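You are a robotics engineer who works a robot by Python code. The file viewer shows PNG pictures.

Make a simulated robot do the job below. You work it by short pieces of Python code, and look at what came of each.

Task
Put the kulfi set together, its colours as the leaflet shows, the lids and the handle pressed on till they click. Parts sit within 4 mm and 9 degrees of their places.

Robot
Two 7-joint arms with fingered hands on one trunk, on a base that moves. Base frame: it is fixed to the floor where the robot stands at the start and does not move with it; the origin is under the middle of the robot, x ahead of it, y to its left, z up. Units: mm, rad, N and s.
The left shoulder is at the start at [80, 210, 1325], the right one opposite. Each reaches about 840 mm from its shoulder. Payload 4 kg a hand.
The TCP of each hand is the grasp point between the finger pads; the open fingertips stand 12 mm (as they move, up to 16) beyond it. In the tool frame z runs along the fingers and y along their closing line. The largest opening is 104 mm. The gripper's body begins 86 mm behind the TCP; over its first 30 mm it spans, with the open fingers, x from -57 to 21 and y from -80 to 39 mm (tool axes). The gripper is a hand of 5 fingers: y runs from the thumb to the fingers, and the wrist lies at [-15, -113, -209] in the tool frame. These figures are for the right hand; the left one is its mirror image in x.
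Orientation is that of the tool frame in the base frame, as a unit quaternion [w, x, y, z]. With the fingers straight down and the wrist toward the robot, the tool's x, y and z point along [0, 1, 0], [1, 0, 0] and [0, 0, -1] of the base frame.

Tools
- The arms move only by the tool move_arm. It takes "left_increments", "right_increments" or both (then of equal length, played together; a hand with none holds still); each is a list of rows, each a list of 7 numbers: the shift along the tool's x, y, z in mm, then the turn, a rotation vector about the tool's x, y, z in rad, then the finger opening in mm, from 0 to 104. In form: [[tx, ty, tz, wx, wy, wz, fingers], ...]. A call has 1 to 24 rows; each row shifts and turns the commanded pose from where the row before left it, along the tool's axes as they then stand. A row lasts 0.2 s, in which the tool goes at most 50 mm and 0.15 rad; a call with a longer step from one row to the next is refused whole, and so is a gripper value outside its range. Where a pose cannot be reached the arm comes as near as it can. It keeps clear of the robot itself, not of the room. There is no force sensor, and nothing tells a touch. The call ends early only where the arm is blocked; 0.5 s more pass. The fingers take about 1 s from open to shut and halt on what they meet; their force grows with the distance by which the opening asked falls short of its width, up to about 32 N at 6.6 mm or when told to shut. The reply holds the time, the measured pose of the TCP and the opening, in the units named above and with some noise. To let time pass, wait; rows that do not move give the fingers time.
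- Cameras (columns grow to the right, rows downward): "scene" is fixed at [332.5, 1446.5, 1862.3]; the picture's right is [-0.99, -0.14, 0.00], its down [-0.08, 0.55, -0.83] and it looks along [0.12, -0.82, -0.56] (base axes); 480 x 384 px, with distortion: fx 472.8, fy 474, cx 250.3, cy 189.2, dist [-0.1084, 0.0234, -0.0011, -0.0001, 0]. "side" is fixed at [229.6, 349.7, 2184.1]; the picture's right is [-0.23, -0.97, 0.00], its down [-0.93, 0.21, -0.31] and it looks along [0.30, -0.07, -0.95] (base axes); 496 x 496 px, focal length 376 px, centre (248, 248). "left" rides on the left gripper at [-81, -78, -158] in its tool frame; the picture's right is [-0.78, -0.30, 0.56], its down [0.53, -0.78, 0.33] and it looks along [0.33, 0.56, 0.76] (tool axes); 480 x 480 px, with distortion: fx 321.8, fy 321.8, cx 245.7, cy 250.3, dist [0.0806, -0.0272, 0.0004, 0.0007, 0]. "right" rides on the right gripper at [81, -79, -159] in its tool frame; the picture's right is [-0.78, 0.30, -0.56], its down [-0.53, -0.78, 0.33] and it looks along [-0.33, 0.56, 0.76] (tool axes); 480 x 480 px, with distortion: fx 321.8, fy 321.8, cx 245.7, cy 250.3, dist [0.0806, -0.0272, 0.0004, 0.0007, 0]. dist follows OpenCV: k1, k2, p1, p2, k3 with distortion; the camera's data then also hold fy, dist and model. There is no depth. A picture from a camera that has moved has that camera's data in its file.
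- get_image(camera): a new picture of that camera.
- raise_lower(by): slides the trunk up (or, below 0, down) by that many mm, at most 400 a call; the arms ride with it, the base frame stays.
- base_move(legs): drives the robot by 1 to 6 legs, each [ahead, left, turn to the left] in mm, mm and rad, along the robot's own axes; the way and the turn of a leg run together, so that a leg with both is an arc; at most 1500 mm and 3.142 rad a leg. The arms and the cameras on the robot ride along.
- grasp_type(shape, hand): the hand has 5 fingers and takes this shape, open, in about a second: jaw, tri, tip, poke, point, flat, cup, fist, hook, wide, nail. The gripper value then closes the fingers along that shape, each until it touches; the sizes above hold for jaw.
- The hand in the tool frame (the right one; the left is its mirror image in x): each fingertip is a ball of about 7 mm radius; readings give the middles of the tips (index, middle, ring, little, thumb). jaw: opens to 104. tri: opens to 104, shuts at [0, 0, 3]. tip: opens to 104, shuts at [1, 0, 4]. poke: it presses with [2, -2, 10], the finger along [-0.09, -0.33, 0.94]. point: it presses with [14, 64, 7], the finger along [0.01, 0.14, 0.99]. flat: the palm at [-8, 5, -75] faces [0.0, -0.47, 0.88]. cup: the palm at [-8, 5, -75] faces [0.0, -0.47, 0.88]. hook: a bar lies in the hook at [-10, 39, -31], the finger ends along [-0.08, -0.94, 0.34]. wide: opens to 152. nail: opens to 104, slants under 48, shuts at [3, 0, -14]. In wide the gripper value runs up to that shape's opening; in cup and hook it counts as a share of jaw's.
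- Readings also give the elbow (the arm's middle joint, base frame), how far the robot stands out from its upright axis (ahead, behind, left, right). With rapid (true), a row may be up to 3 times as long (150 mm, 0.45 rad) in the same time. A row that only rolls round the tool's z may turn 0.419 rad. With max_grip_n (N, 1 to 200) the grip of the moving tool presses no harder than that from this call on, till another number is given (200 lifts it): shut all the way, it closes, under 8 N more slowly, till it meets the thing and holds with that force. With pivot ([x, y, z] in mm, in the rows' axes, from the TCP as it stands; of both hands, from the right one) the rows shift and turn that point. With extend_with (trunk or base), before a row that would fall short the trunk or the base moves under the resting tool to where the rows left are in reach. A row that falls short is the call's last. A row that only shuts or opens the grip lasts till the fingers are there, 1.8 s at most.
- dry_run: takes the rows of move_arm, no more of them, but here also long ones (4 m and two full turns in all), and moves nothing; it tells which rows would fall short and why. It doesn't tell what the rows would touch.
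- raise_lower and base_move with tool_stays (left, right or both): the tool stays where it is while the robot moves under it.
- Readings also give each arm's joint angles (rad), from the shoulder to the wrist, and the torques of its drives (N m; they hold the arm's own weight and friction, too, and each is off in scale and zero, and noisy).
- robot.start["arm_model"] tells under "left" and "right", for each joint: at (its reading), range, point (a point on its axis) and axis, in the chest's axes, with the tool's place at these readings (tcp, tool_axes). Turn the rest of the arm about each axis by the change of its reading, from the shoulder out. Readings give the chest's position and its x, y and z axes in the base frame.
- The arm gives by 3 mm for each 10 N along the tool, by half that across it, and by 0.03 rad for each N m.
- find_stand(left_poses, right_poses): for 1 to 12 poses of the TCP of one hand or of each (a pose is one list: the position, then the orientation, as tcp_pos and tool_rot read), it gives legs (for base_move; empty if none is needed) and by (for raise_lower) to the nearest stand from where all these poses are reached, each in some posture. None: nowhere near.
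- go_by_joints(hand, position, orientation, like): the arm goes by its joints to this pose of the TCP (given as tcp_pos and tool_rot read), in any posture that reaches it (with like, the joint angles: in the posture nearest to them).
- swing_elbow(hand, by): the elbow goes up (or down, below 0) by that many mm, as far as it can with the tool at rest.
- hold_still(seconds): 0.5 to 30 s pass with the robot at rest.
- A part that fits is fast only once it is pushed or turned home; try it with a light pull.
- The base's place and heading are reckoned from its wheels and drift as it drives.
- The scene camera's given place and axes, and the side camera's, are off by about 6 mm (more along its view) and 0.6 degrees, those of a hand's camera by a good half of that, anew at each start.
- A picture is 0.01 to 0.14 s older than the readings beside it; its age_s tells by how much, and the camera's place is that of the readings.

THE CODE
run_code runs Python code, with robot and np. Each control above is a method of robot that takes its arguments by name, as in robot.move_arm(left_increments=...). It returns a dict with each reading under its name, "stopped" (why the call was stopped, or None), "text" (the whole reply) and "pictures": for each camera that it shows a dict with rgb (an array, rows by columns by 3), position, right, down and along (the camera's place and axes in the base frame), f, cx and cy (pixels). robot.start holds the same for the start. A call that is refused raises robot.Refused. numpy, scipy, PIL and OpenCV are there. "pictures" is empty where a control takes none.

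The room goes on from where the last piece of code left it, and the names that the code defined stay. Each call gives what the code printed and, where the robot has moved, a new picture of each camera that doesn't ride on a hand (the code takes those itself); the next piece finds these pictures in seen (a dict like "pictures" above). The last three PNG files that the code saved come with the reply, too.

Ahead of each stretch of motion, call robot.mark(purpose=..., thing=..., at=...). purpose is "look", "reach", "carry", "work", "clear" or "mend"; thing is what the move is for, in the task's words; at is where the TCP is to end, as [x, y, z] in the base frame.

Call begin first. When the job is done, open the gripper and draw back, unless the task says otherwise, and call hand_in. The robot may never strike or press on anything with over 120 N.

Request:
begin()

```text
The code runs in /workdir/runs/start0.
t: 0.0
left_tcp_pos: [528.3, 285.9, 1242.1]
left_tool_rot: [0.0, 0.707, 0.707, -0.001]
left_width: 103.6
left_shape: jaw
left_fingertips: [[-5.8, 58.3, 3.2], [10.9, 59.2, 3.9], [28.1, 60.4, 0.1], [44.0, 56.8, -19.1], [0.2, -59.0, 2.5]]
left_joint angles: [0.698, 1.192, -0.557, 1.695, 0.745, -1.948, 0.3]
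left_joint torques: [0.78, 11.99, 3.57, 1.74, -0.41, 0.88, 0.16]
left_elbow: [282.0, 392.5, 1196.4]
right_tcp_pos: [411.1, -120.8, 1276.7]
right_tool_rot: [0.0, 0.707, 0.707, -0.002]
right_width: 103.7
right_shape: jaw
right_fingertips: [[5.7, 58.2, 2.5], [-11.1, 58.4, 3.6], [-28.0, 58.9, 0.6], [-42.8, 57.1, -19.4], [0.4, -58.8, 1.8]]
right_joint angles: [-1.035, 1.417, 0.667, 2.049, -1.281, -2.014, -0.696]
right_joint torques: [0.26, 10.16, -3.64, -1.03, 0.57, 0.84, -0.11]
right_elbow: [220.9, 48.4, 1262.9]
trunk travel left (down, up): [-700.0, 140.0]
robot x, y, heading: [3.9, 2.6, -0.0]
stands out: [605.0, 270.0, 466.0, 297.0]
chest position: [2.8, 1.5, 1324.3]
chest axes: [[1.0, 0.0, -0.0025], [0.0, 1.0, -0.0013], [0.0025, 0.0013, 1.0]]
at 0 s; pictures: scene, side
```

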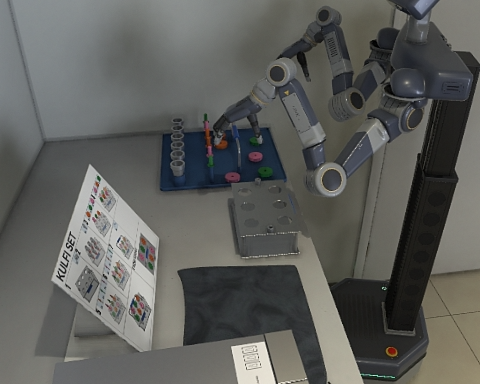

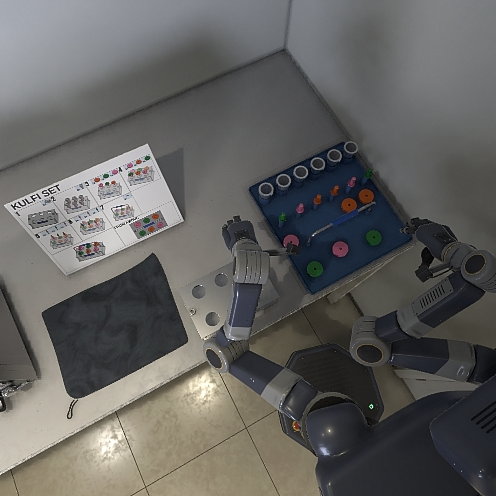

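```python
import numpy as np, cv2, json
from PIL import Image
print(robot.start.keys())
print(robot.start['arm_model'])
P={}
for c in ['scene','side','left','right']:
    r=robot.get_image(camera=c)
    P[c]=r['pictures'][c]
    print(c,{k:v for k,v in P[c].items() if k!='rgb'})
def save(img,name,box=None,s=1):
    if box is not None:
        img=img[box[1]:box[3],box[0]:box[2]]
    img=cv2.resize(img,None,fx=s,fy=s,interpolation=cv2.INTER_CUBIC)
    Image.fromarray(img).save(name)
save(P['left']['rgb'],'l.png',s=2)
save(P['right']['rgb'],'r.png',s=2)
save(P['side']['rgb'],'s.png',(0,120,200,300),5)
```

```text
dict_keys(['stopped', 'text', 't', 'left_tcp_pos', 'left_tool_rot', 'left_width', 'left_shape', 'left_fingertips', 'left_joint angles', 'left_joint torques', 'left_elbow', 'right_tcp_pos', 'right_tool_rot', 'right_width', 'right_shape', 'right_fingertips', 'right_joint angles', 'right_joint torques', 'right_elbow', 'trunk travel left (down, up)', 'robot x, y, heading', 'stands out', 'chest position', 'chest axes', 'pictures', 'arm_model'])
{'left': {'at': [0.69796, 1.19258, -0.55606, 1.69506, 0.74473, -1.94761, 0.30037], 'range': [[-1.8675, 1.8675], [-1.15192, 2.16421], [-2.56563, 2.56563], [0.03491, 2.56563], [-2.86234, 2.86234], [-2.00713, 2.00713], [-3.00197, 3.00197]], 'point': [[76.5, 208.2, 70.6], [76.6, 208.3, 0.6], [140.8, 262.1, -32.4], [279.0, 391.7, -125.2], [309.9, 353.8, -40.3], [408.8, 297.4, 129.0], [451.2, 297.5, 73.3]], 'axis': [[-0.0025, -0.0013, 1.0], [0.6426, -0.7662, 0.0006], [-0.713, -0.5977, 0.3666], [0.3977, -0.7754, -0.4905], [-0.4847, 0.2764, -0.8299], [-0.2355, -0.955, -0.1805], [-0.6049, -0.0013, 0.7963]], 'slides': [False, False, False, False, False, False, False], 'tcp': [523.1, 282.8, -79.8], 'tool_axes': [[-0.0001, 1.0, 0.0016], [1.0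, 0.0, 0.0039], [0.0039, 0.0016, -1.0]]}, 'right': {'at': [-1.03533, 1.41686, 0.66724, 2.04937, -1.2809, -2.01376, -0.69639], 'range': [[-1.8675, 1.8675], [-1.15192, 2.16421], [-2.56563, 2.56563], [0.03491, 2.56563], [-2.86234, 2.86234], [-2.00713, 2.00713], [-3.00197, 3.00197]], 'point': [[76.5, -211.8, 70.0], [76.6, -211.7, 0.0], [122.1, -135.2, -13.6], [216.2, 47.6, -60.8], [229.9, -21.3, 7.6], [289.6, -139.8, 162.6], [332.0, -139.7, 106.9]], 'axis': [[0.0025, 0.0013, -1.0], [0.86, -0.5103, 0.0015], [0.5047, 0.85, -0.151], [0.6287, -0.4817, -0.6105], [0.2927, -0.5807, 0.7597], [-0.5106, -0.7666, -0.3892], [0.6049, 0.0013, -0.7963]], 'slides': [False, False, False, False, False, False, False], 'tcp': [403.9, -124.4, -46.2], 'tool_axes': [[-0.0001, 1.0, 0.0016], [1.0, 0.0001, 0.0039], [0.0039, 0.0016, -1.0]]}}
scene {'position': array([ 332.5, 1446.5, 1862.3]), 'right': array([-0.9896, -0.1439,  0.    ]), 'down': array([-0.0803,  0.5526, -0.8296]), 'along': array([ 0.1194, -0.8209, -0.5584]), 'f': 472.8, 'cx': 250.3, 'cy': 189.2, 'fy': 474.0, 'dist': array([-1.084e-01,  2.340e-02, -1.100e-03, -1.000e-04,  0.000e+00]), 'model': 'radial', 'age_s': 0.103}
side {'position': array([ 229.6,  349.7, 2184.1]), 'right': array([-0.2259, -0.9741,  0.    ]), 'down': array([-0.9267,  0.2149, -0.3083]), 'along': array([ 0.3004, -0.0697, -0.9513]), 'f': 376.2, 'cx': 248.0, 'cy': 248.0, 'age_s': 0.072}
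left {'position': array([ 451.8,  205.5, 1399.9]), 'right': array([-0.2979, -0.776 , -0.556 ]), 'down': array([-0.7771,  0.5354, -0.331 ]), 'along': array([ 0.5546,  0.3335, -0.7624]), 'f': 321.8, 'cx': 245.7, 'cy': 250.3, 'fy': 321.8, 'dist': array([ 0.0806, -0.0272,  0.0004,  0.0007,  0.    ]), 'model': 'radial', 'age_s': 0.034}
right {'position': array([ 331.6,  -39.5, 1436. ]), 'right': array([ 0.2968, -0.7756,  0.5571]), 'down': array([-0.7776, -0.5349, -0.3306]), 'along': array([ 0.5544, -0.3351, -0.7619]), 'f': 321.8, 'cx': 245.7, 'cy': 250.3, 'fy': 321.8, 'dist': array([ 0.0806, -0.0272,  0.0004,  0.0007,  0.    ]), 'model': 'radial', 'age_s': 0.036}
at 0 s; pictures: l.png, r.png, s.png
```

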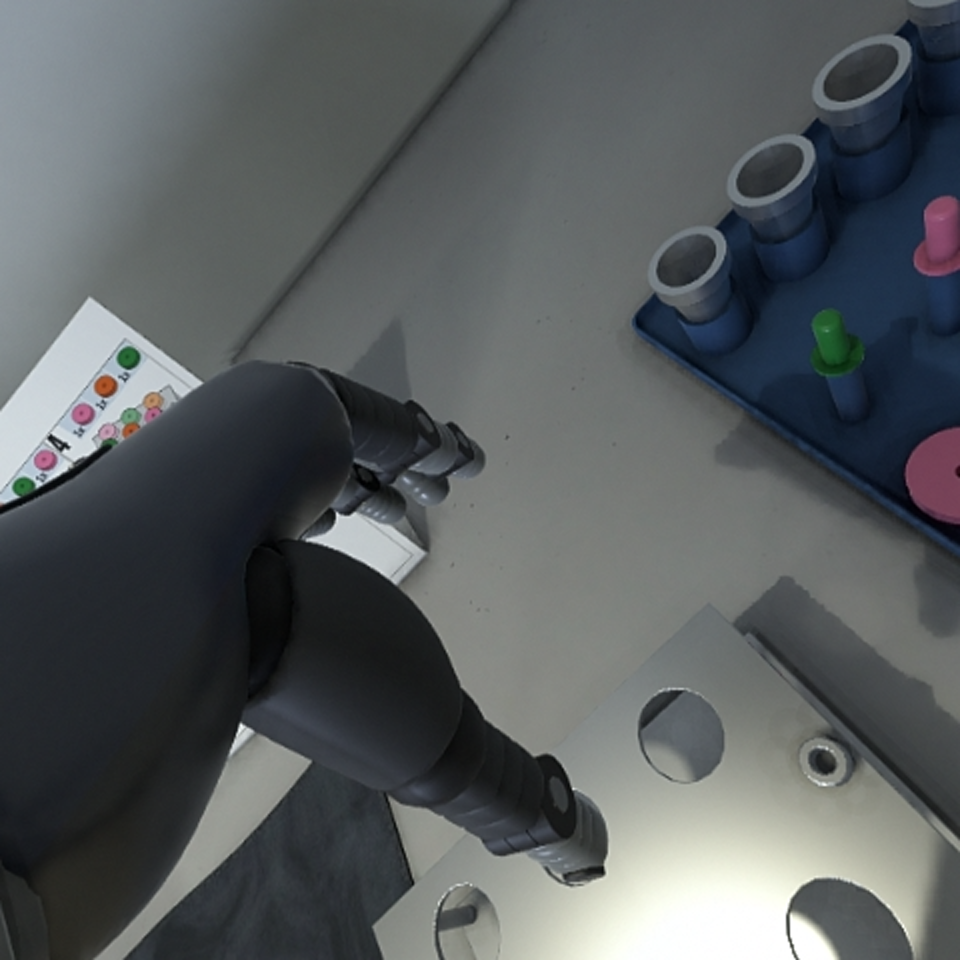

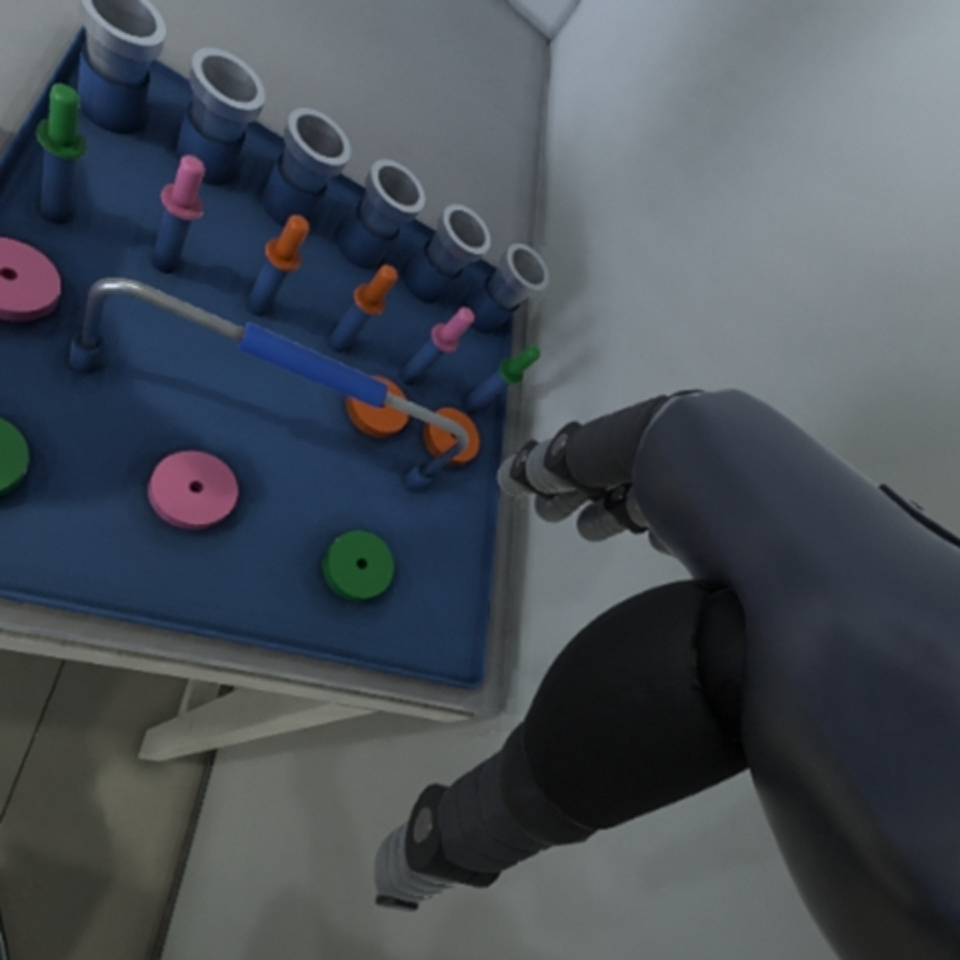

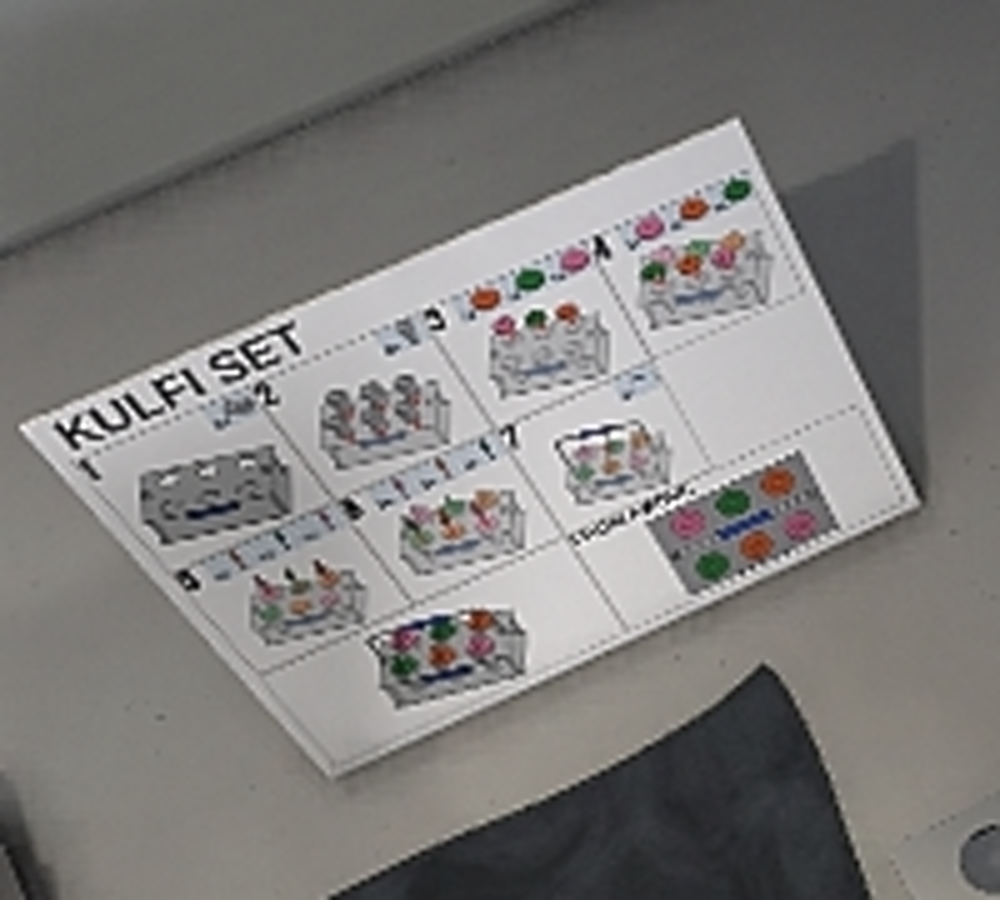

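```python
def grab(c,n=1):
    ims=[];
    for i in range(n):
        r=robot.get_image(camera=c); p=r['pictures'][c]; ims.append(p['rgb'].astype(np.float32))
    p=dict(p); p['rgb']=np.clip(np.mean(ims,0)+.5,0,255).astype(np.uint8)
    p['reading']={k:v for k,v in r.items() if k not in('pictures','text')}
    return p
for c in ['scene','side','left','right']:
    P[c]=grab(c,6)
P0=dict(P)
def warp(img,src,W,H):
    M=cv2.getPerspectiveTransform(np.float32(src),np.float32([[0,0],[W,0],[W,H],[0,H]]))
    return cv2.warpPerspective(img,M,(W,H),flags=cv2.INTER_CUBIC)
a=warp(P['side']['rgb'],[[4,204.5],[147.5,143],[184,221],[66,275]],1200,900)
Image.fromarray(a).save('a.png')
b=warp(P['scene']['rgb'],[[51,280],[90,164],[160,238],[149,353]],1200,900)
Image.fromarray(b).save('b.png')
save(P['scene']['rgb'],'c.png',(150,100,320,270),6)
print(P['side']['reading'])
```

```text
{'stopped': None, 'taken': ''}
at 0 s; pictures: a.png, b.png, c.png
```

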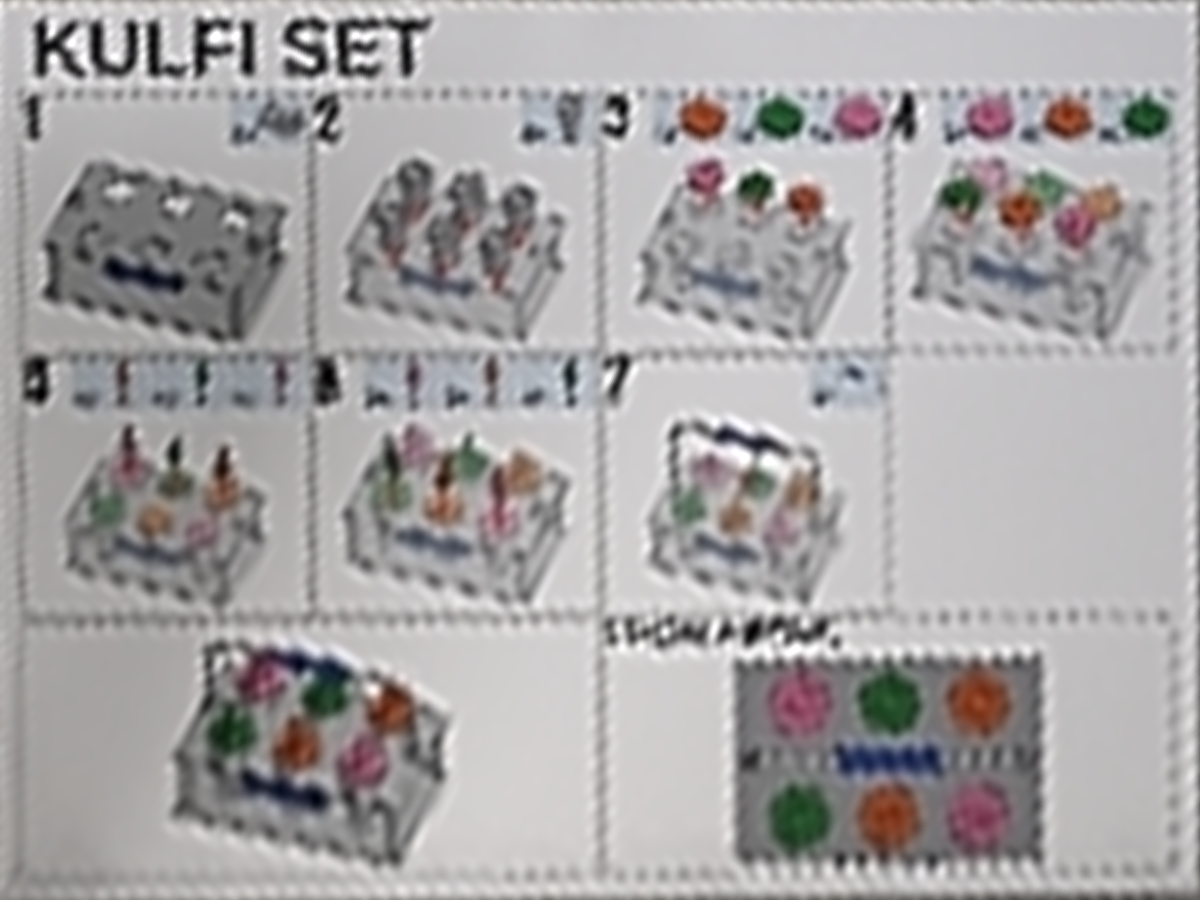

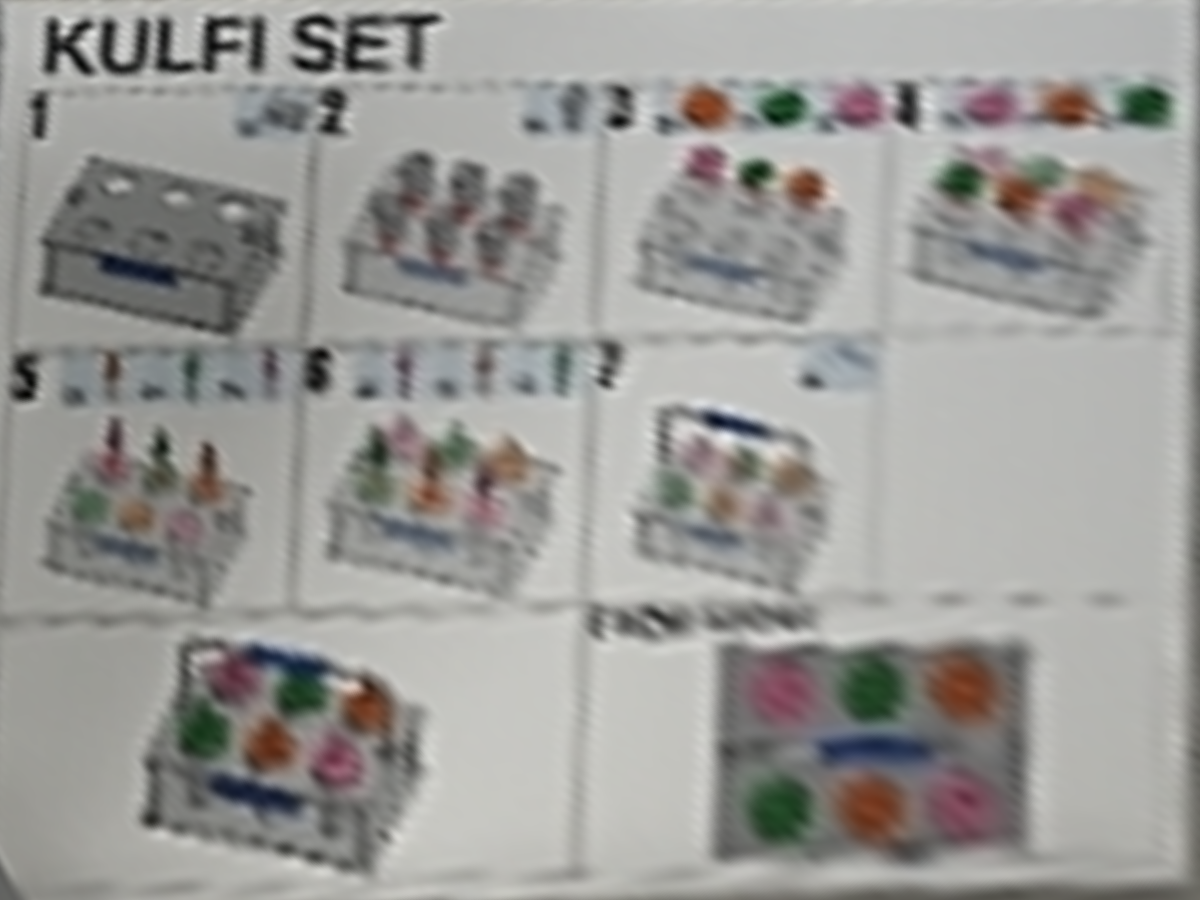

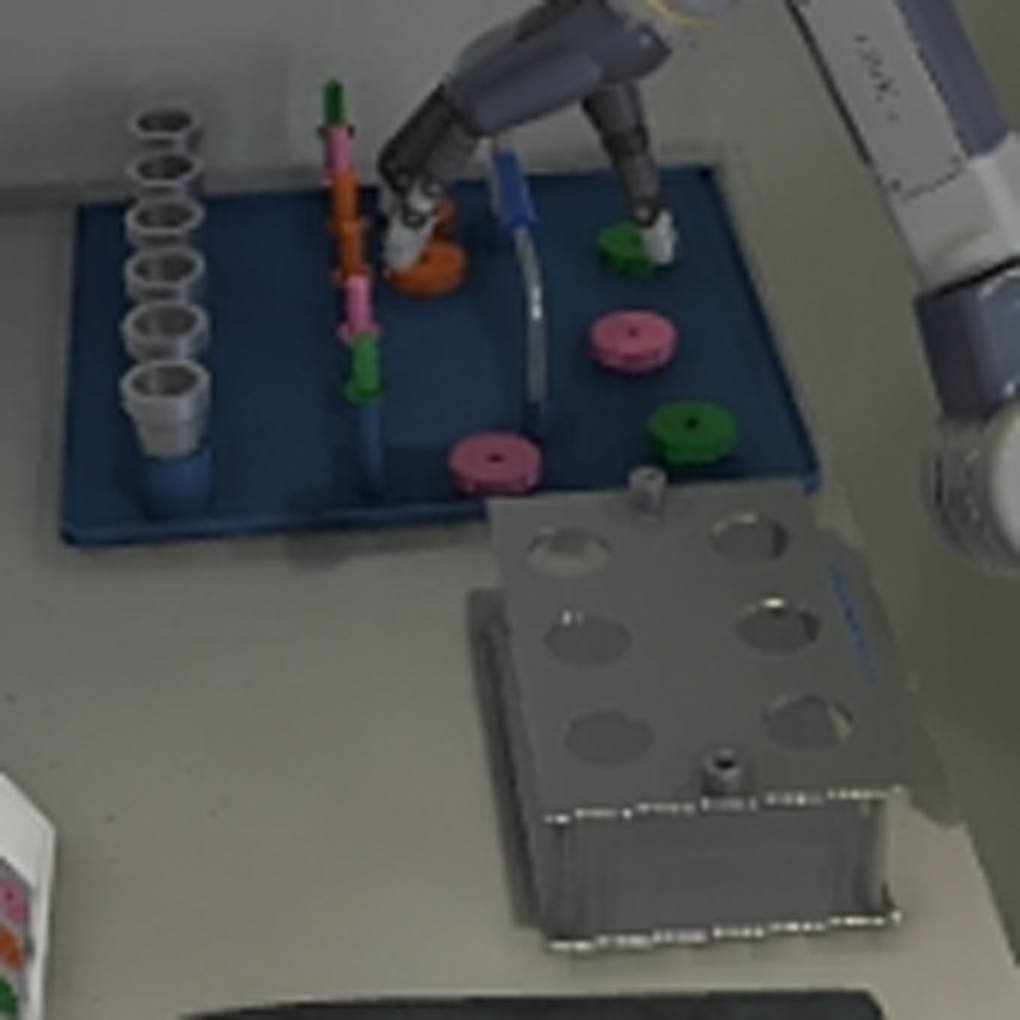

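```python
from scipy.spatial.transform import Rotation as Rot
from scipy.optimize import least_squares
def KD(p):
    K=np.array([[p['f'],0,p['cx']],[0,p.get('fy',p['f']),p['cy']],[0,0,1.]])
    D=np.array(p.get('dist',np.zeros(5)),float)
    return K,D
def camR(p):
    R=np.array([p['right'],p['down'],p['along']],float)
    u,s,vt=np.linalg.svd(R); return u@vt
def proj(p,X):
    X=np.atleast_2d(np.array(X,float)); K,D=KD(p)
    Y=(X-p['position'])@camR(p).T
    x=Y[:,0]/Y[:,2]; y=Y[:,1]/Y[:,2]; r2=x*x+y*y
    k=1+D[0]*r2+D[1]*r2*r2+D[4]*r2**3
    xd=x*k+2*D[2]*x*y+D[3]*(r2+2*x*x); yd=y*k+D[2]*(r2+2*y*y)+2*D[3]*x*y
    return np.c_[K[0,0]*xd+K[0,2],K[1,1]*yd+K[1,2]]
def ray(p,uv):
    K,D=KD(p); uv=np.array(uv,float).reshape(-1,1,2)
    n=cv2.undistortPointsIter(uv,K,D,None,None,(3,50,1e-9)).reshape(-1,2)
    d=np.c_[n,np.ones(len(n))]@camR(p)
    return d/np.linalg.norm(d,axis=1)[:,None]
def onz(p,uv,z):
    d=ray(p,uv); t=(z-p['position'][2])/d[:,2]
    return p['position']+d*t[:,None]
def tri(obs):
    A=np.zeros((3,3));b=np.zeros(3)
    for p,uv in obs:
        d=ray(p,uv)[0]; M=np.eye(3)-np.outer(d,d); A+=M;b+=M@p['position']
    X=np.linalg.solve(A,b)
    return X,[np.round(proj(p,X)[0]-uv,1) for p,uv in obs]
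def zoom(img,name,box,s,step=10,marks=None,gain=1.0,polys=None):
    x0,y0,x1,y1=box
    im=img[y0:y1,x0:x1].astype(np.float32)
    im=np.clip(255*(im/255)**(1/gain),0,255).astype(np.uint8)
    im=cv2.resize(im,None,fx=s,fy=s,interpolation=cv2.INTER_CUBIC).copy()
    f=lambda u,v:(int(round((u-x0+.5)*s-.5)),int(round((v-y0+.5)*s-.5)))
    for x in range((x0//step+1)*step,x1,step):
        X=f(x,0)[0]; cv2.line(im,(X,0),(X,8),(255,255,0),1); cv2.putText(im,str(x),(X-12,20),0,0.4,(255,255,0),1)
    for y in range((y0//step+1)*step,y1,step):
        Y=f(0,y)[1]; cv2.line(im,(0,Y),(8,Y),(255,255,0),1); cv2.putText(im,str(y),(10,Y+4),0,0.4,(255,255,0),1)
    if marks is not None:
        for u,v in marks: cv2.drawMarker(im,f(u,v),(255,0,0),cv2.MARKER_CROSS,8,1)
    if polys is not None:
        for pl in polys:
            pts=np.array([f(u,v) for u,v in pl],np.int32); cv2.polylines(im,[pts],False,(255,0,0),1,cv2.LINE_AA)
    if name: Image.fromarray(im).save(name)
    return im
zoom(P['side']['rgb'],'a.png',(240,130,420,310),6,gain=1.4)
zoom(P['right']['rgb'],'b.png',(0,0,290,350),4,step=20,gain=1.4)
zoom(P['side']['rgb'],'c.png',(170,240,310,360),7,gain=1.2);
```

```text
at 0 s; pictures: a.png, b.png, c.png
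```

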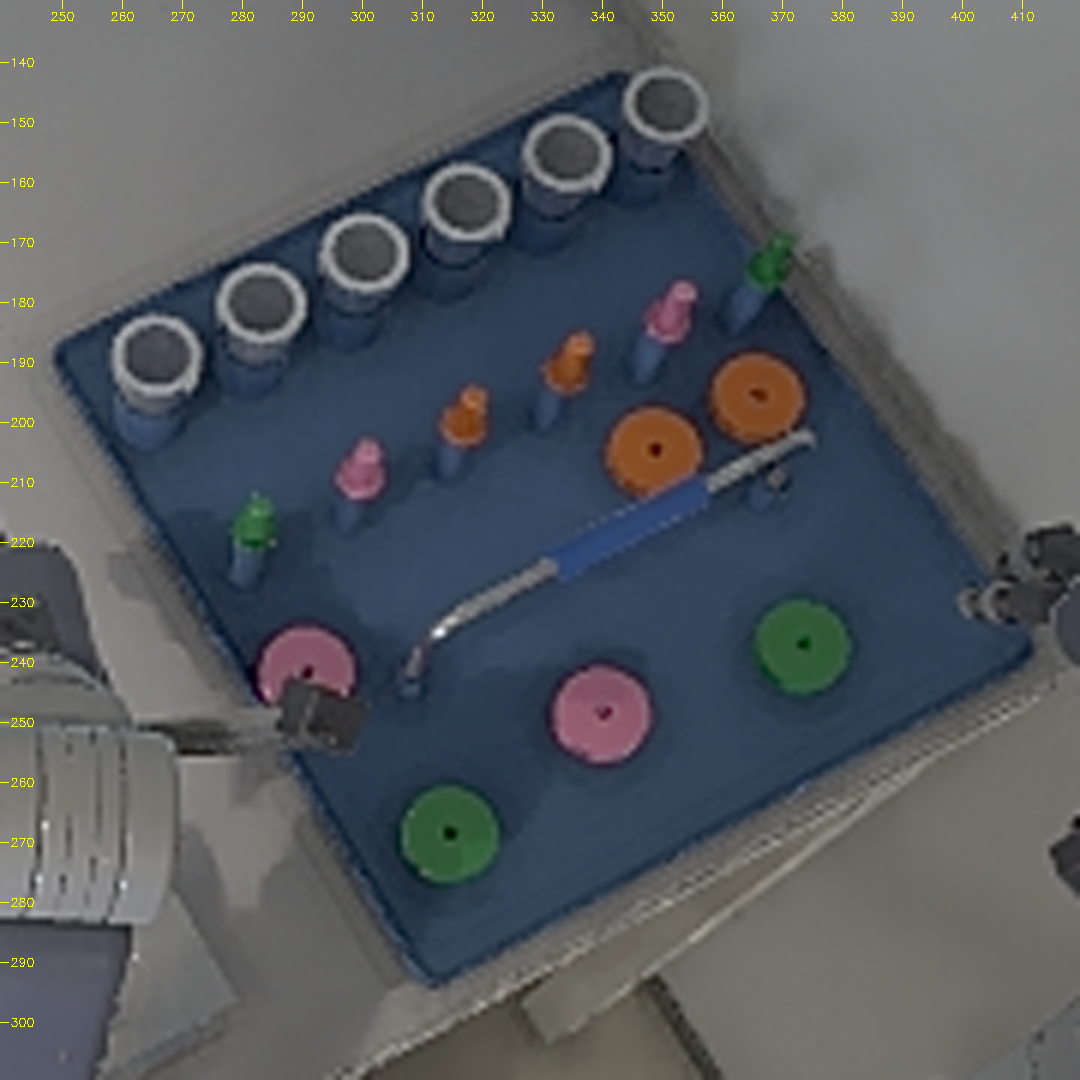

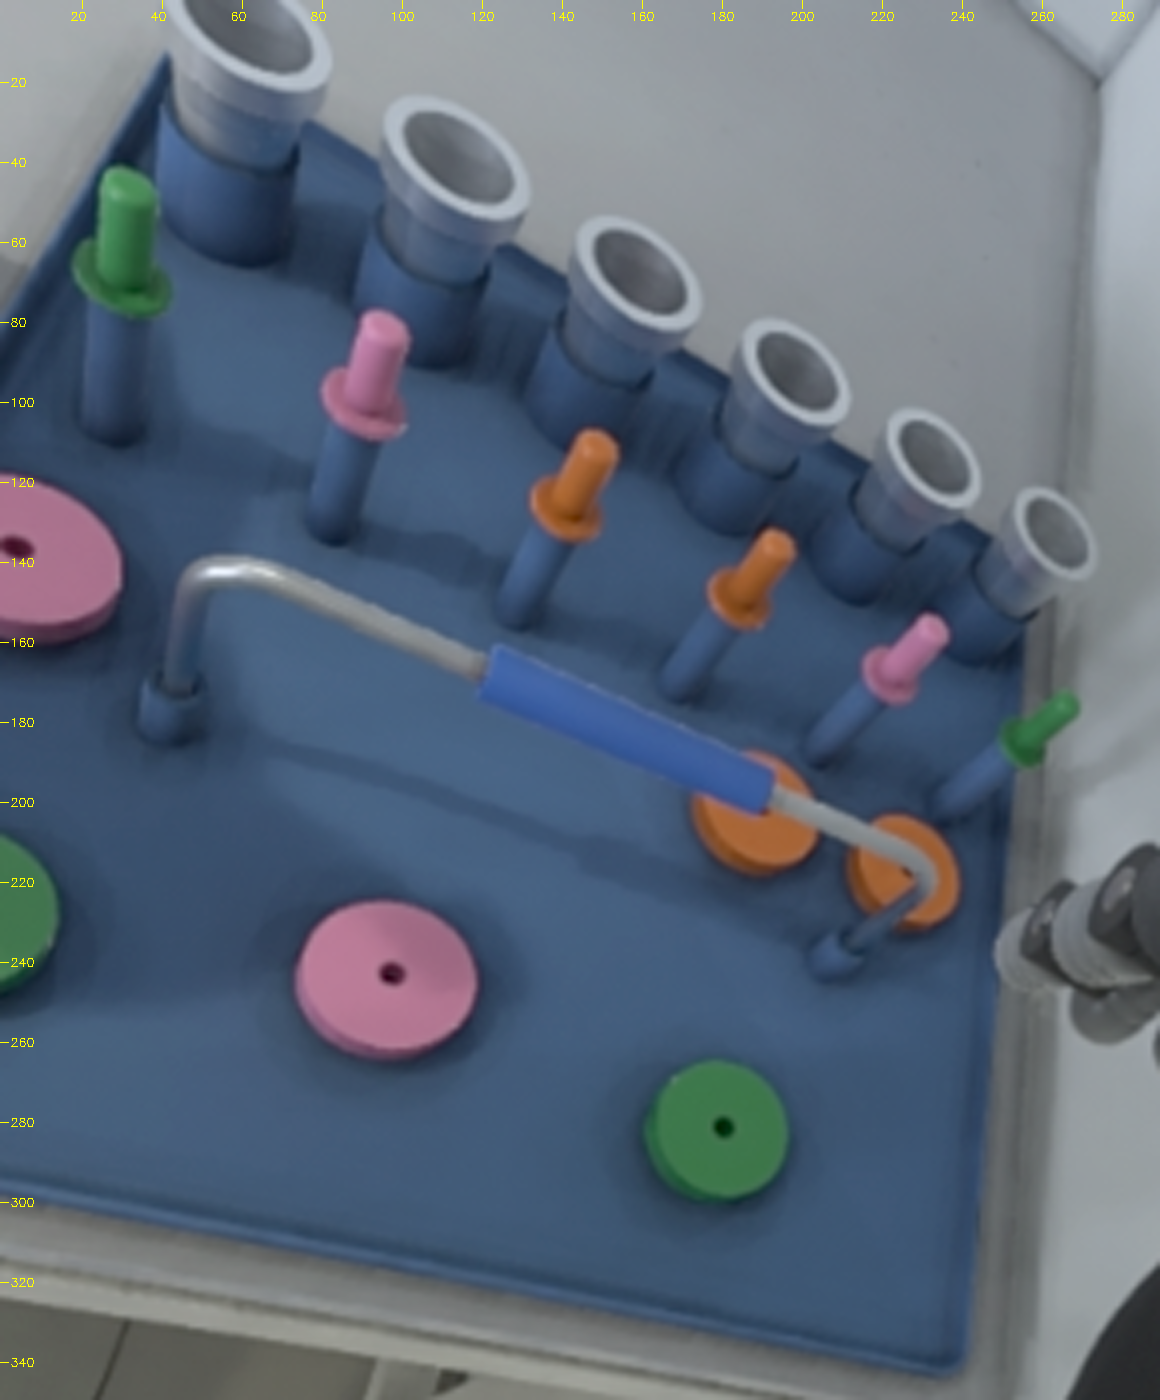

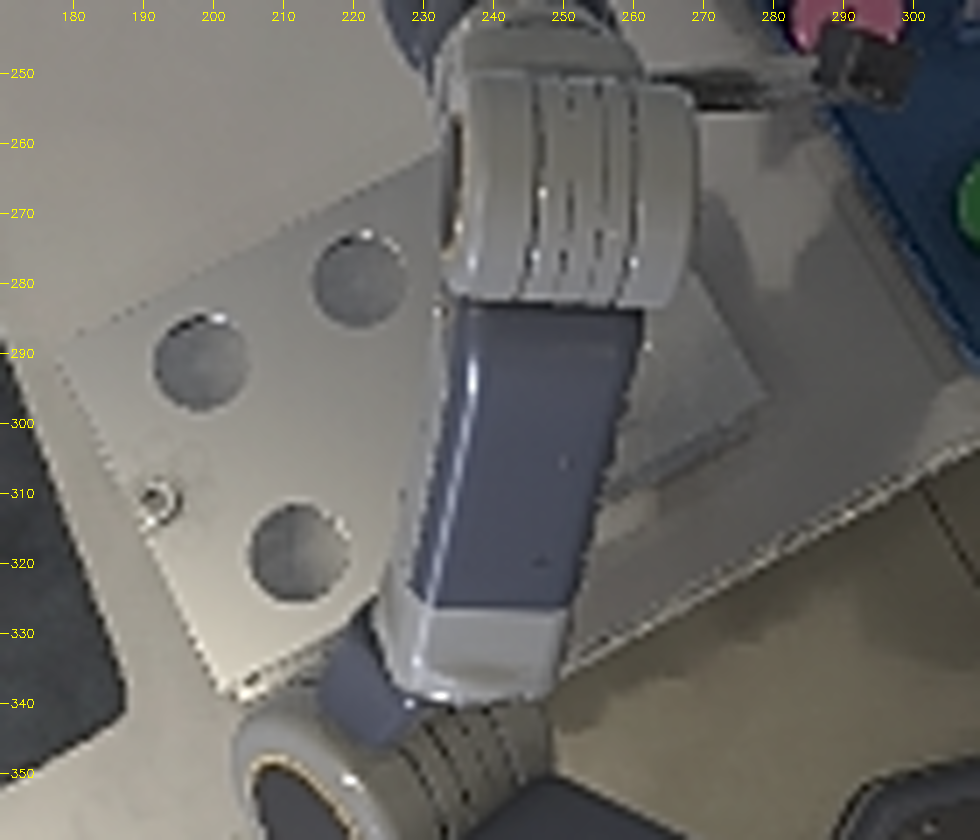

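```python
zoom(P['left']['rgb'],'a.png',(300,0,480,290),5,step=20,gain=1.4)
zoom(P['left']['rgb'],'b.png',(170,280,480,480),4,step=20,gain=1.0)
zoom(P['scene']['rgb'],'c.png',(150,100,320,270),7,gain=1.4);
```

```text
at 0 s; pictures: a.png, b.png, c.png
```

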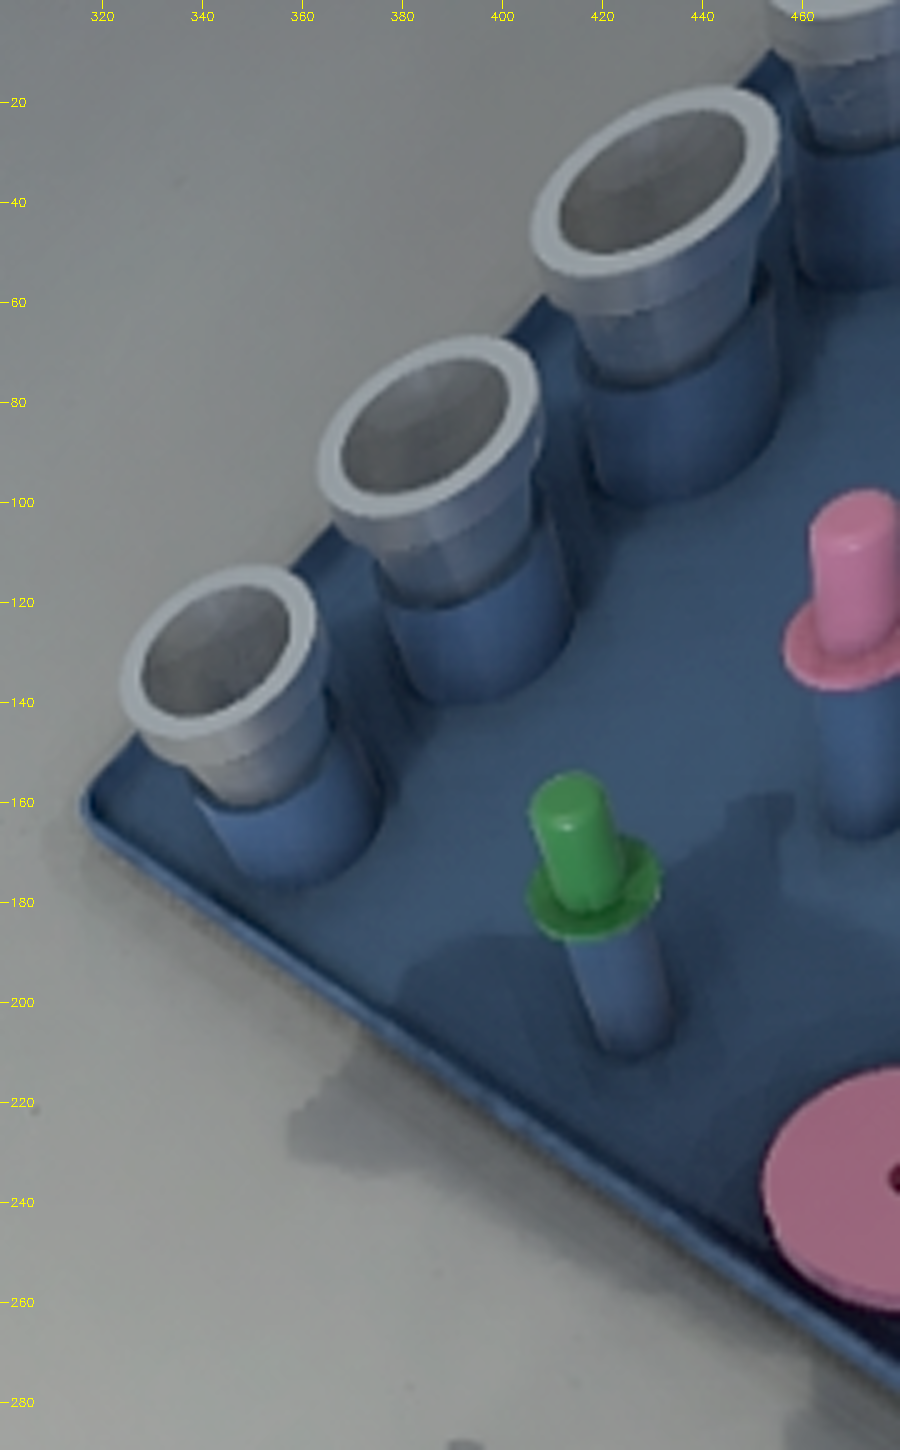

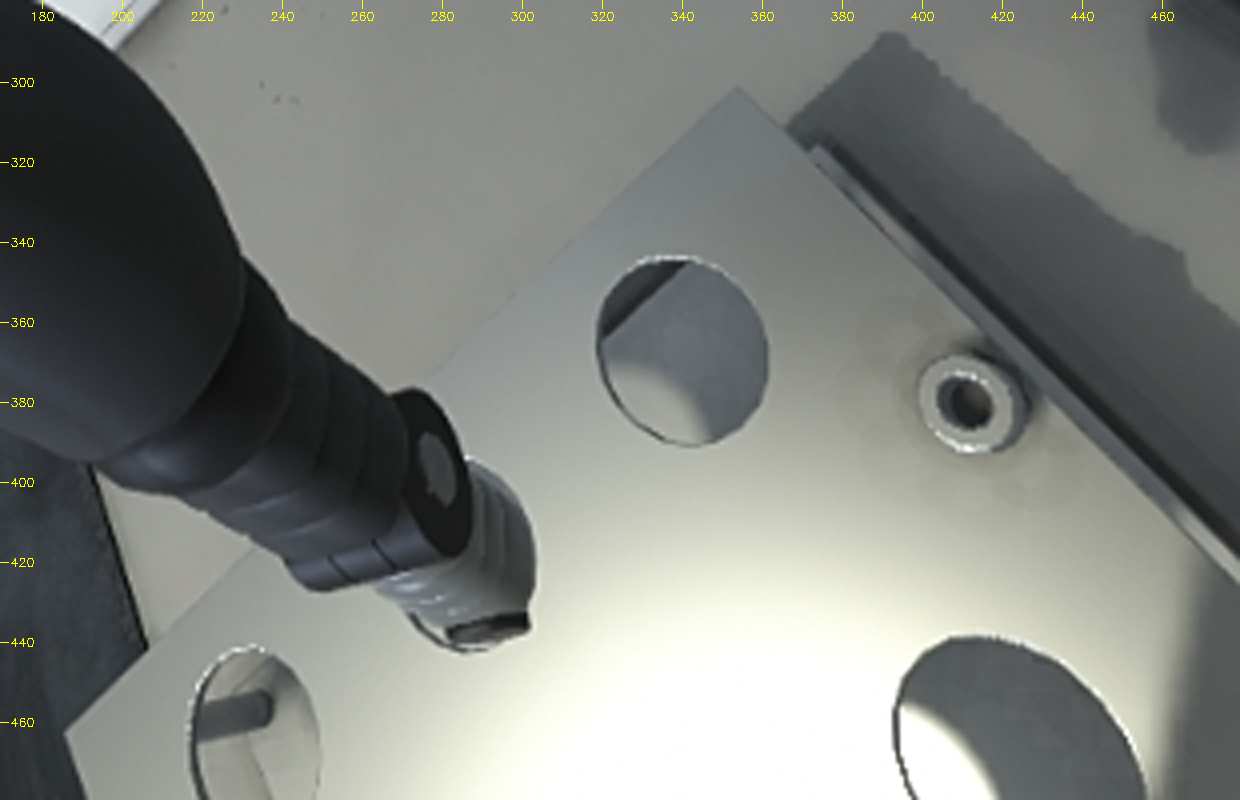

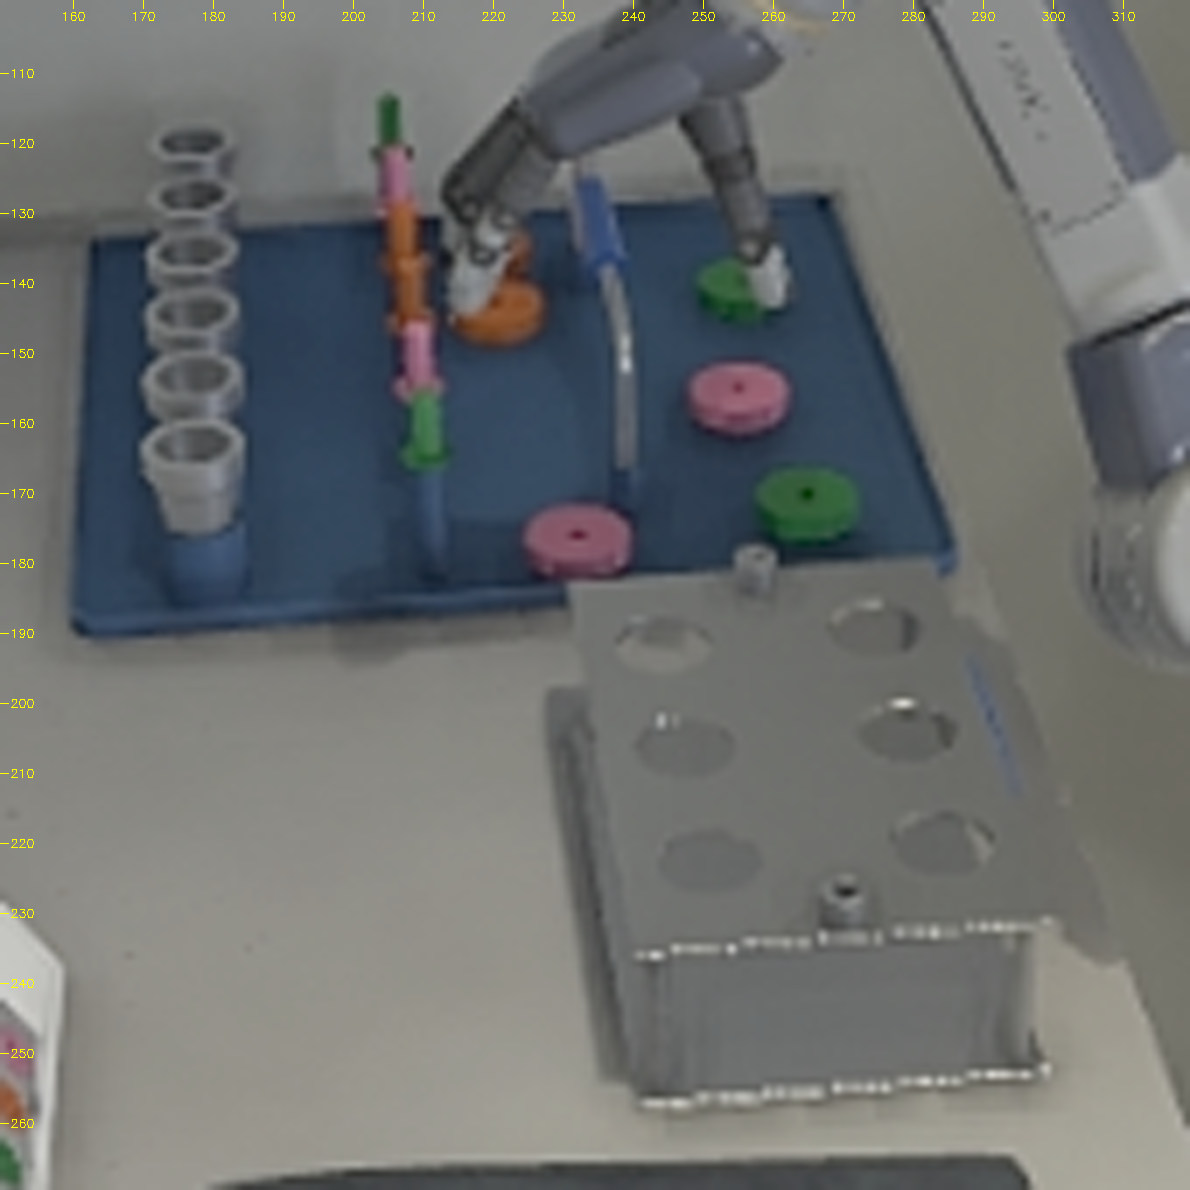

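```python
def Z(box,s): return lambda X,Y:(box[0]+(X+.5)/s-.5,box[1]+(Y+.5)/s-.5)
obs=[]
def add(cam,zf,d):
    for k,v in d.items(): obs.append((cam,k,np.array(zf(*v))))
add('side',Z((240,130),6),dict(M1=(157,356),M2=(261,304),M3=(364,254),M4=(466,203),M5=(566,154),M6=(665,104),pA=(307,672),gA=(450,833),pB=(603,713),gB=(803,644),oA=(655,450),oB=(758,395),S1=(258,503),S2=(368,450),S3=(474,398),S4=(580,345),S5=(684,293),S6=(786,241)))
add('side',Z((170,240),7),dict(BL=(201,362),BM=(360,279),FL=(298,553),KL=(157,498),cFL=(232,698),cBL=(52,355),cFR=(768,398)))
add('right',Z((0,0),4),dict(M2=(456,157),M3=(637,273),M4=(795,372),M5=(931,459),M6=(1052,533),pA=(15,547),pB=(392,973),gB=(724,1127),oB=(908,871),S1=(127,184),S2=(385,327),S3=(597,446),S4=(777,545),S5=(932,629),S6=(1066,705)))
add('left',Z((300,0),5),dict(M1=(217,650),M2=(425,425),M3=(652,180),S1=(568,798),S2=(855,518)))
add('left',Z((170,280),4),dict(BR=(683,350),KR=(965,402),cBR=(738,87),cBL=(64,733)))
add('scene',Z((150,100),7),dict(M1=(192,442),M2=(192,376),M3=(191,311),M4=(191,251),M5=(191,195),M6=(191,143),pA=(578,535),gA=(807,494),pB=(739,387),BR=(663,643),BM=(685,747),BL=(710,860),FL=(941,843),KR=(755,555),KL=(845,887),cBR=(570,585),cFR=(935,562),cBL=(640,955),cFL=(1050,921)))
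names=sorted({k for _,k,_ in obs if sum(1 for o in obs if o[1]==k)>1})
X0={}
for k in names:
    X,res=tri([(P0[c],uv) for c,kk,uv in obs if kk==k]); X0[k]=X; print(k,X.round(1),res)
def adj(p,d):
    q=dict(p); R=camR(p); 
    q['position']=p['position']+R.T@d[:3]
    R2=Rot.from_rotvec(d[3:6]).as_matrix()@R
    q['right'],q['down'],q['along']=R2
    return q
cams=['scene','side','left','right']
sig={'scene':(4,4,8,.007,.007,.007),'side':(4,4,8,.007,.007,.007),'left':(2,2,4,.004,.004,.004),'right':(2,2,4,.004,.004,.004)}
def f(x):
    C={c:adj(P0[c],x[6*i:6*i+6]) for i,c in enumerate(cams)}
    X={k:x[24+3*i:27+3*i] for i,k in enumerate(names)}
    r=[(proj(C[c],X[k])[0]-uv)/0.4 for c,k,uv in obs if k in X]
    r+=[x[6*i:6*i+6]/sig[c] for i,c in enumerate(cams)]
    for g in (['M1','M2','M3','M4','M5','M6'],['S1','S2','S3','S4','S5','S6'],['pA','pB','gA','gB','oB'],['BL','BM','BR','FL','cBL','cBR','cFL','cFR'],['KL','KR']):
        z=np.array([X[k][2] for k in g]); r.append((z-z.mean())/0.3)
    return np.concatenate(r)
s=least_squares(f,np.r_[np.zeros(24),np.concatenate([X0[k] for k in names])],loss='soft_l1')
print(s.cost,s.x[:24].reshape(4,6).round(4))
X1={k:s.x[24+3*i:27+3*i] for i,k in enumerate(names)}
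CD={c:s.x[6*i:6*i+6] for i,c in enumerate(cams)}
for k in names: print(k,X1[k].round(1))
```

```text
BL [ 478.8  444.1 1072.9] [array([0.1, 0.8]), array([-0.9, -0.3])]
BM [ 499.5  370.5 1071.7] [array([0.1, 0.8]), array([-0.8, -0.2])]
BR [ 514.6  300.1 1072.4] [array([-1.6, -2.7]), array([0.9, 0.2])]
FL [ 390.7  419.8 1072. ] [array([0.1, 0.7]), array([-0.7, -0.2])]
KL [ 423.5  471.4 1087.2] [array([0.1, 0.8]), array([-0.9, -0.2])]
KR [ 482.   247.7 1086.6] [array([-2.5, -3.6]), array([1. , 0.1])]
M1 [ 762.5  165.9 1071.2] [array([0.2, 1. ]), array([-0.6, -2.2]), array([-0.3,  0.2])]
M2 [ 778.2  104.7 1070.8] [array([-0.3,  1.7]), array([ 4.7, -0.3]), array([-2.4,  0.6]), array([0.1, 0.2])]
M3 [ 796.4   40.3 1069.7] [array([-0.2,  1.5]), array([ 4.1, -0.6]), array([-3.,  1.]), array([0.2, 0.3])]
M4 [ 815.7  -23.5 1068.7] [array([-0.4,  1.4]), array([ 3.1, -1.4]), array([-0.1,  0.4])]
M5 [ 834.2  -88.3 1067.1] [array([-0.3,  1.3]), array([ 2.9, -1.4]), array([-0.1,  0.5])]
M6 [ 853.2 -153.2 1065.7] [array([-0.3,  1.3]), array([ 2.7, -1.2]), array([-0.3,  0.5])]
S1 [ 653.6  140.2 1091.8] [array([-0.1,  2.3]), array([ 6.5, -0.7]), array([-3.4,  0.1])]
S2 [ 671.6   75.4 1090.2] [array([-0.1,  2. ]), array([ 4.9, -0.6]), array([-3.7,  0.4])]
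S3 [ 694.    11.9 1083.3] [array([-0.9,  1.2]), array([ 3.6, -0.4])]
S4 [ 713.7  -54.1 1080.2] [array([-0.9,  1. ]), array([ 2.9, -0. ])]
S5 [ 733.2 -120.4 1077.6] [array([-0.9,  0.7]), array([2.1, 0.2])]
S6 [ 754.7 -188.6 1071.7] [array([-0.8,  0.4]), array([1.6, 0.4])]
cBL [ 494.7  506.9 1076. ] [array([-0.4,  1.2]), array([ 0.7, -2.5]), array([-0.4, -0.6])]
cBR [ 563.5  258.  1069.9] [array([-0.8, -1.4]), array([0.5, 0.2])]
cFL [ 342.5  458.1 1068.3] [array([-0.1, -0.4]), array([0.4, 0.1])]
cFR [ 410.8  211.2 1067.2] [array([0.1, 0.6]), array([-0.5, -0.1])]
gA [ 483.2   70.3 1010.1] [array([0.1, 0.3]), array([-0.3, -0.1])]
gB [ 550.6 -161.4  972.2] [array([-0.9,  1.2]), array([ 3.2, -0.9])]
oB [ 704.5 -184.1  978.6] [array([-0.9,  0.7]), array([2. , 0.2])]
pA [ 584.6  124.5 1009.7] [array([-0.5,  1.8]), array([ 6.5, -3. ]), array([0.6, 0.2])]
pB [ 526.4  -29.  1007.9] [array([-0.1,  1.5]), array([ 5. , -4.4]), array([0.8, 0.5])]
19.470752482917185 [[-2.0960e+00 -7.3990e-01 -2.2358e+00 -3.3000e-03 -7.4000e-03 -3.0000e-04]
 [ 8.5000e-03  1.1112e+00 -8.2190e-01  7.2000e-03 -3.5000e-03  7.0000e-04]
 [ 1.1863e+00  1.0092e+00 -1.9896e+00  9.0000e-04 -3.8000e-03  9.1000e-03]
 [ 2.5190e-01 -1.3249e+00  9.1790e-01 -3.5000e-03 -9.6000e-03  3.0000e-04]]
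BL [ 469.8  441.3 1076.5]
BM [ 490.   368.3 1076.5]
BR [ 508.4  295.5 1076.5]
FL [ 381.7  417.4 1076.5]
KL [ 414.7  468.9 1091.4]
KR [ 476.2  243.5 1091.4]
M1 [ 751.   165.9 1078.6]
M2 [ 768.6  103.  1078.6]
M3 [ 786.1   39.9 1078.6]
M4 [ 803.6  -23.8 1078.6]
M5 [ 820.4  -86.9 1078.5]
M6 [ 838.2 -149.8 1078.5]
S1 [ 646.1  137.4 1098.6]
S2 [ 663.7   74.  1098.4]
S3 [ 680.2   10.6 1098.5]
S4 [ 697.4  -52.6 1098.5]
S5 [ 714.8 -115.8 1098.5]
S6 [ 730.8 -179.  1098.5]
cBL [ 488.3  502.9 1076.5]
cBR [ 557.2  254.1 1076.4]
cFL [ 332.4  456.7 1076.4]
cFR [ 400.6  211.  1076.4]
gA [ 472.2   69.9 1017. ]
gB [ 531.5 -149.1 1017. ]
oB [ 678.7 -172.4 1017. ]
pA [ 577.4  121.  1017. ]
pB [ 518.9  -30.1 1017. ]
at 0 s; pictures: none, as the robot has not moved
```

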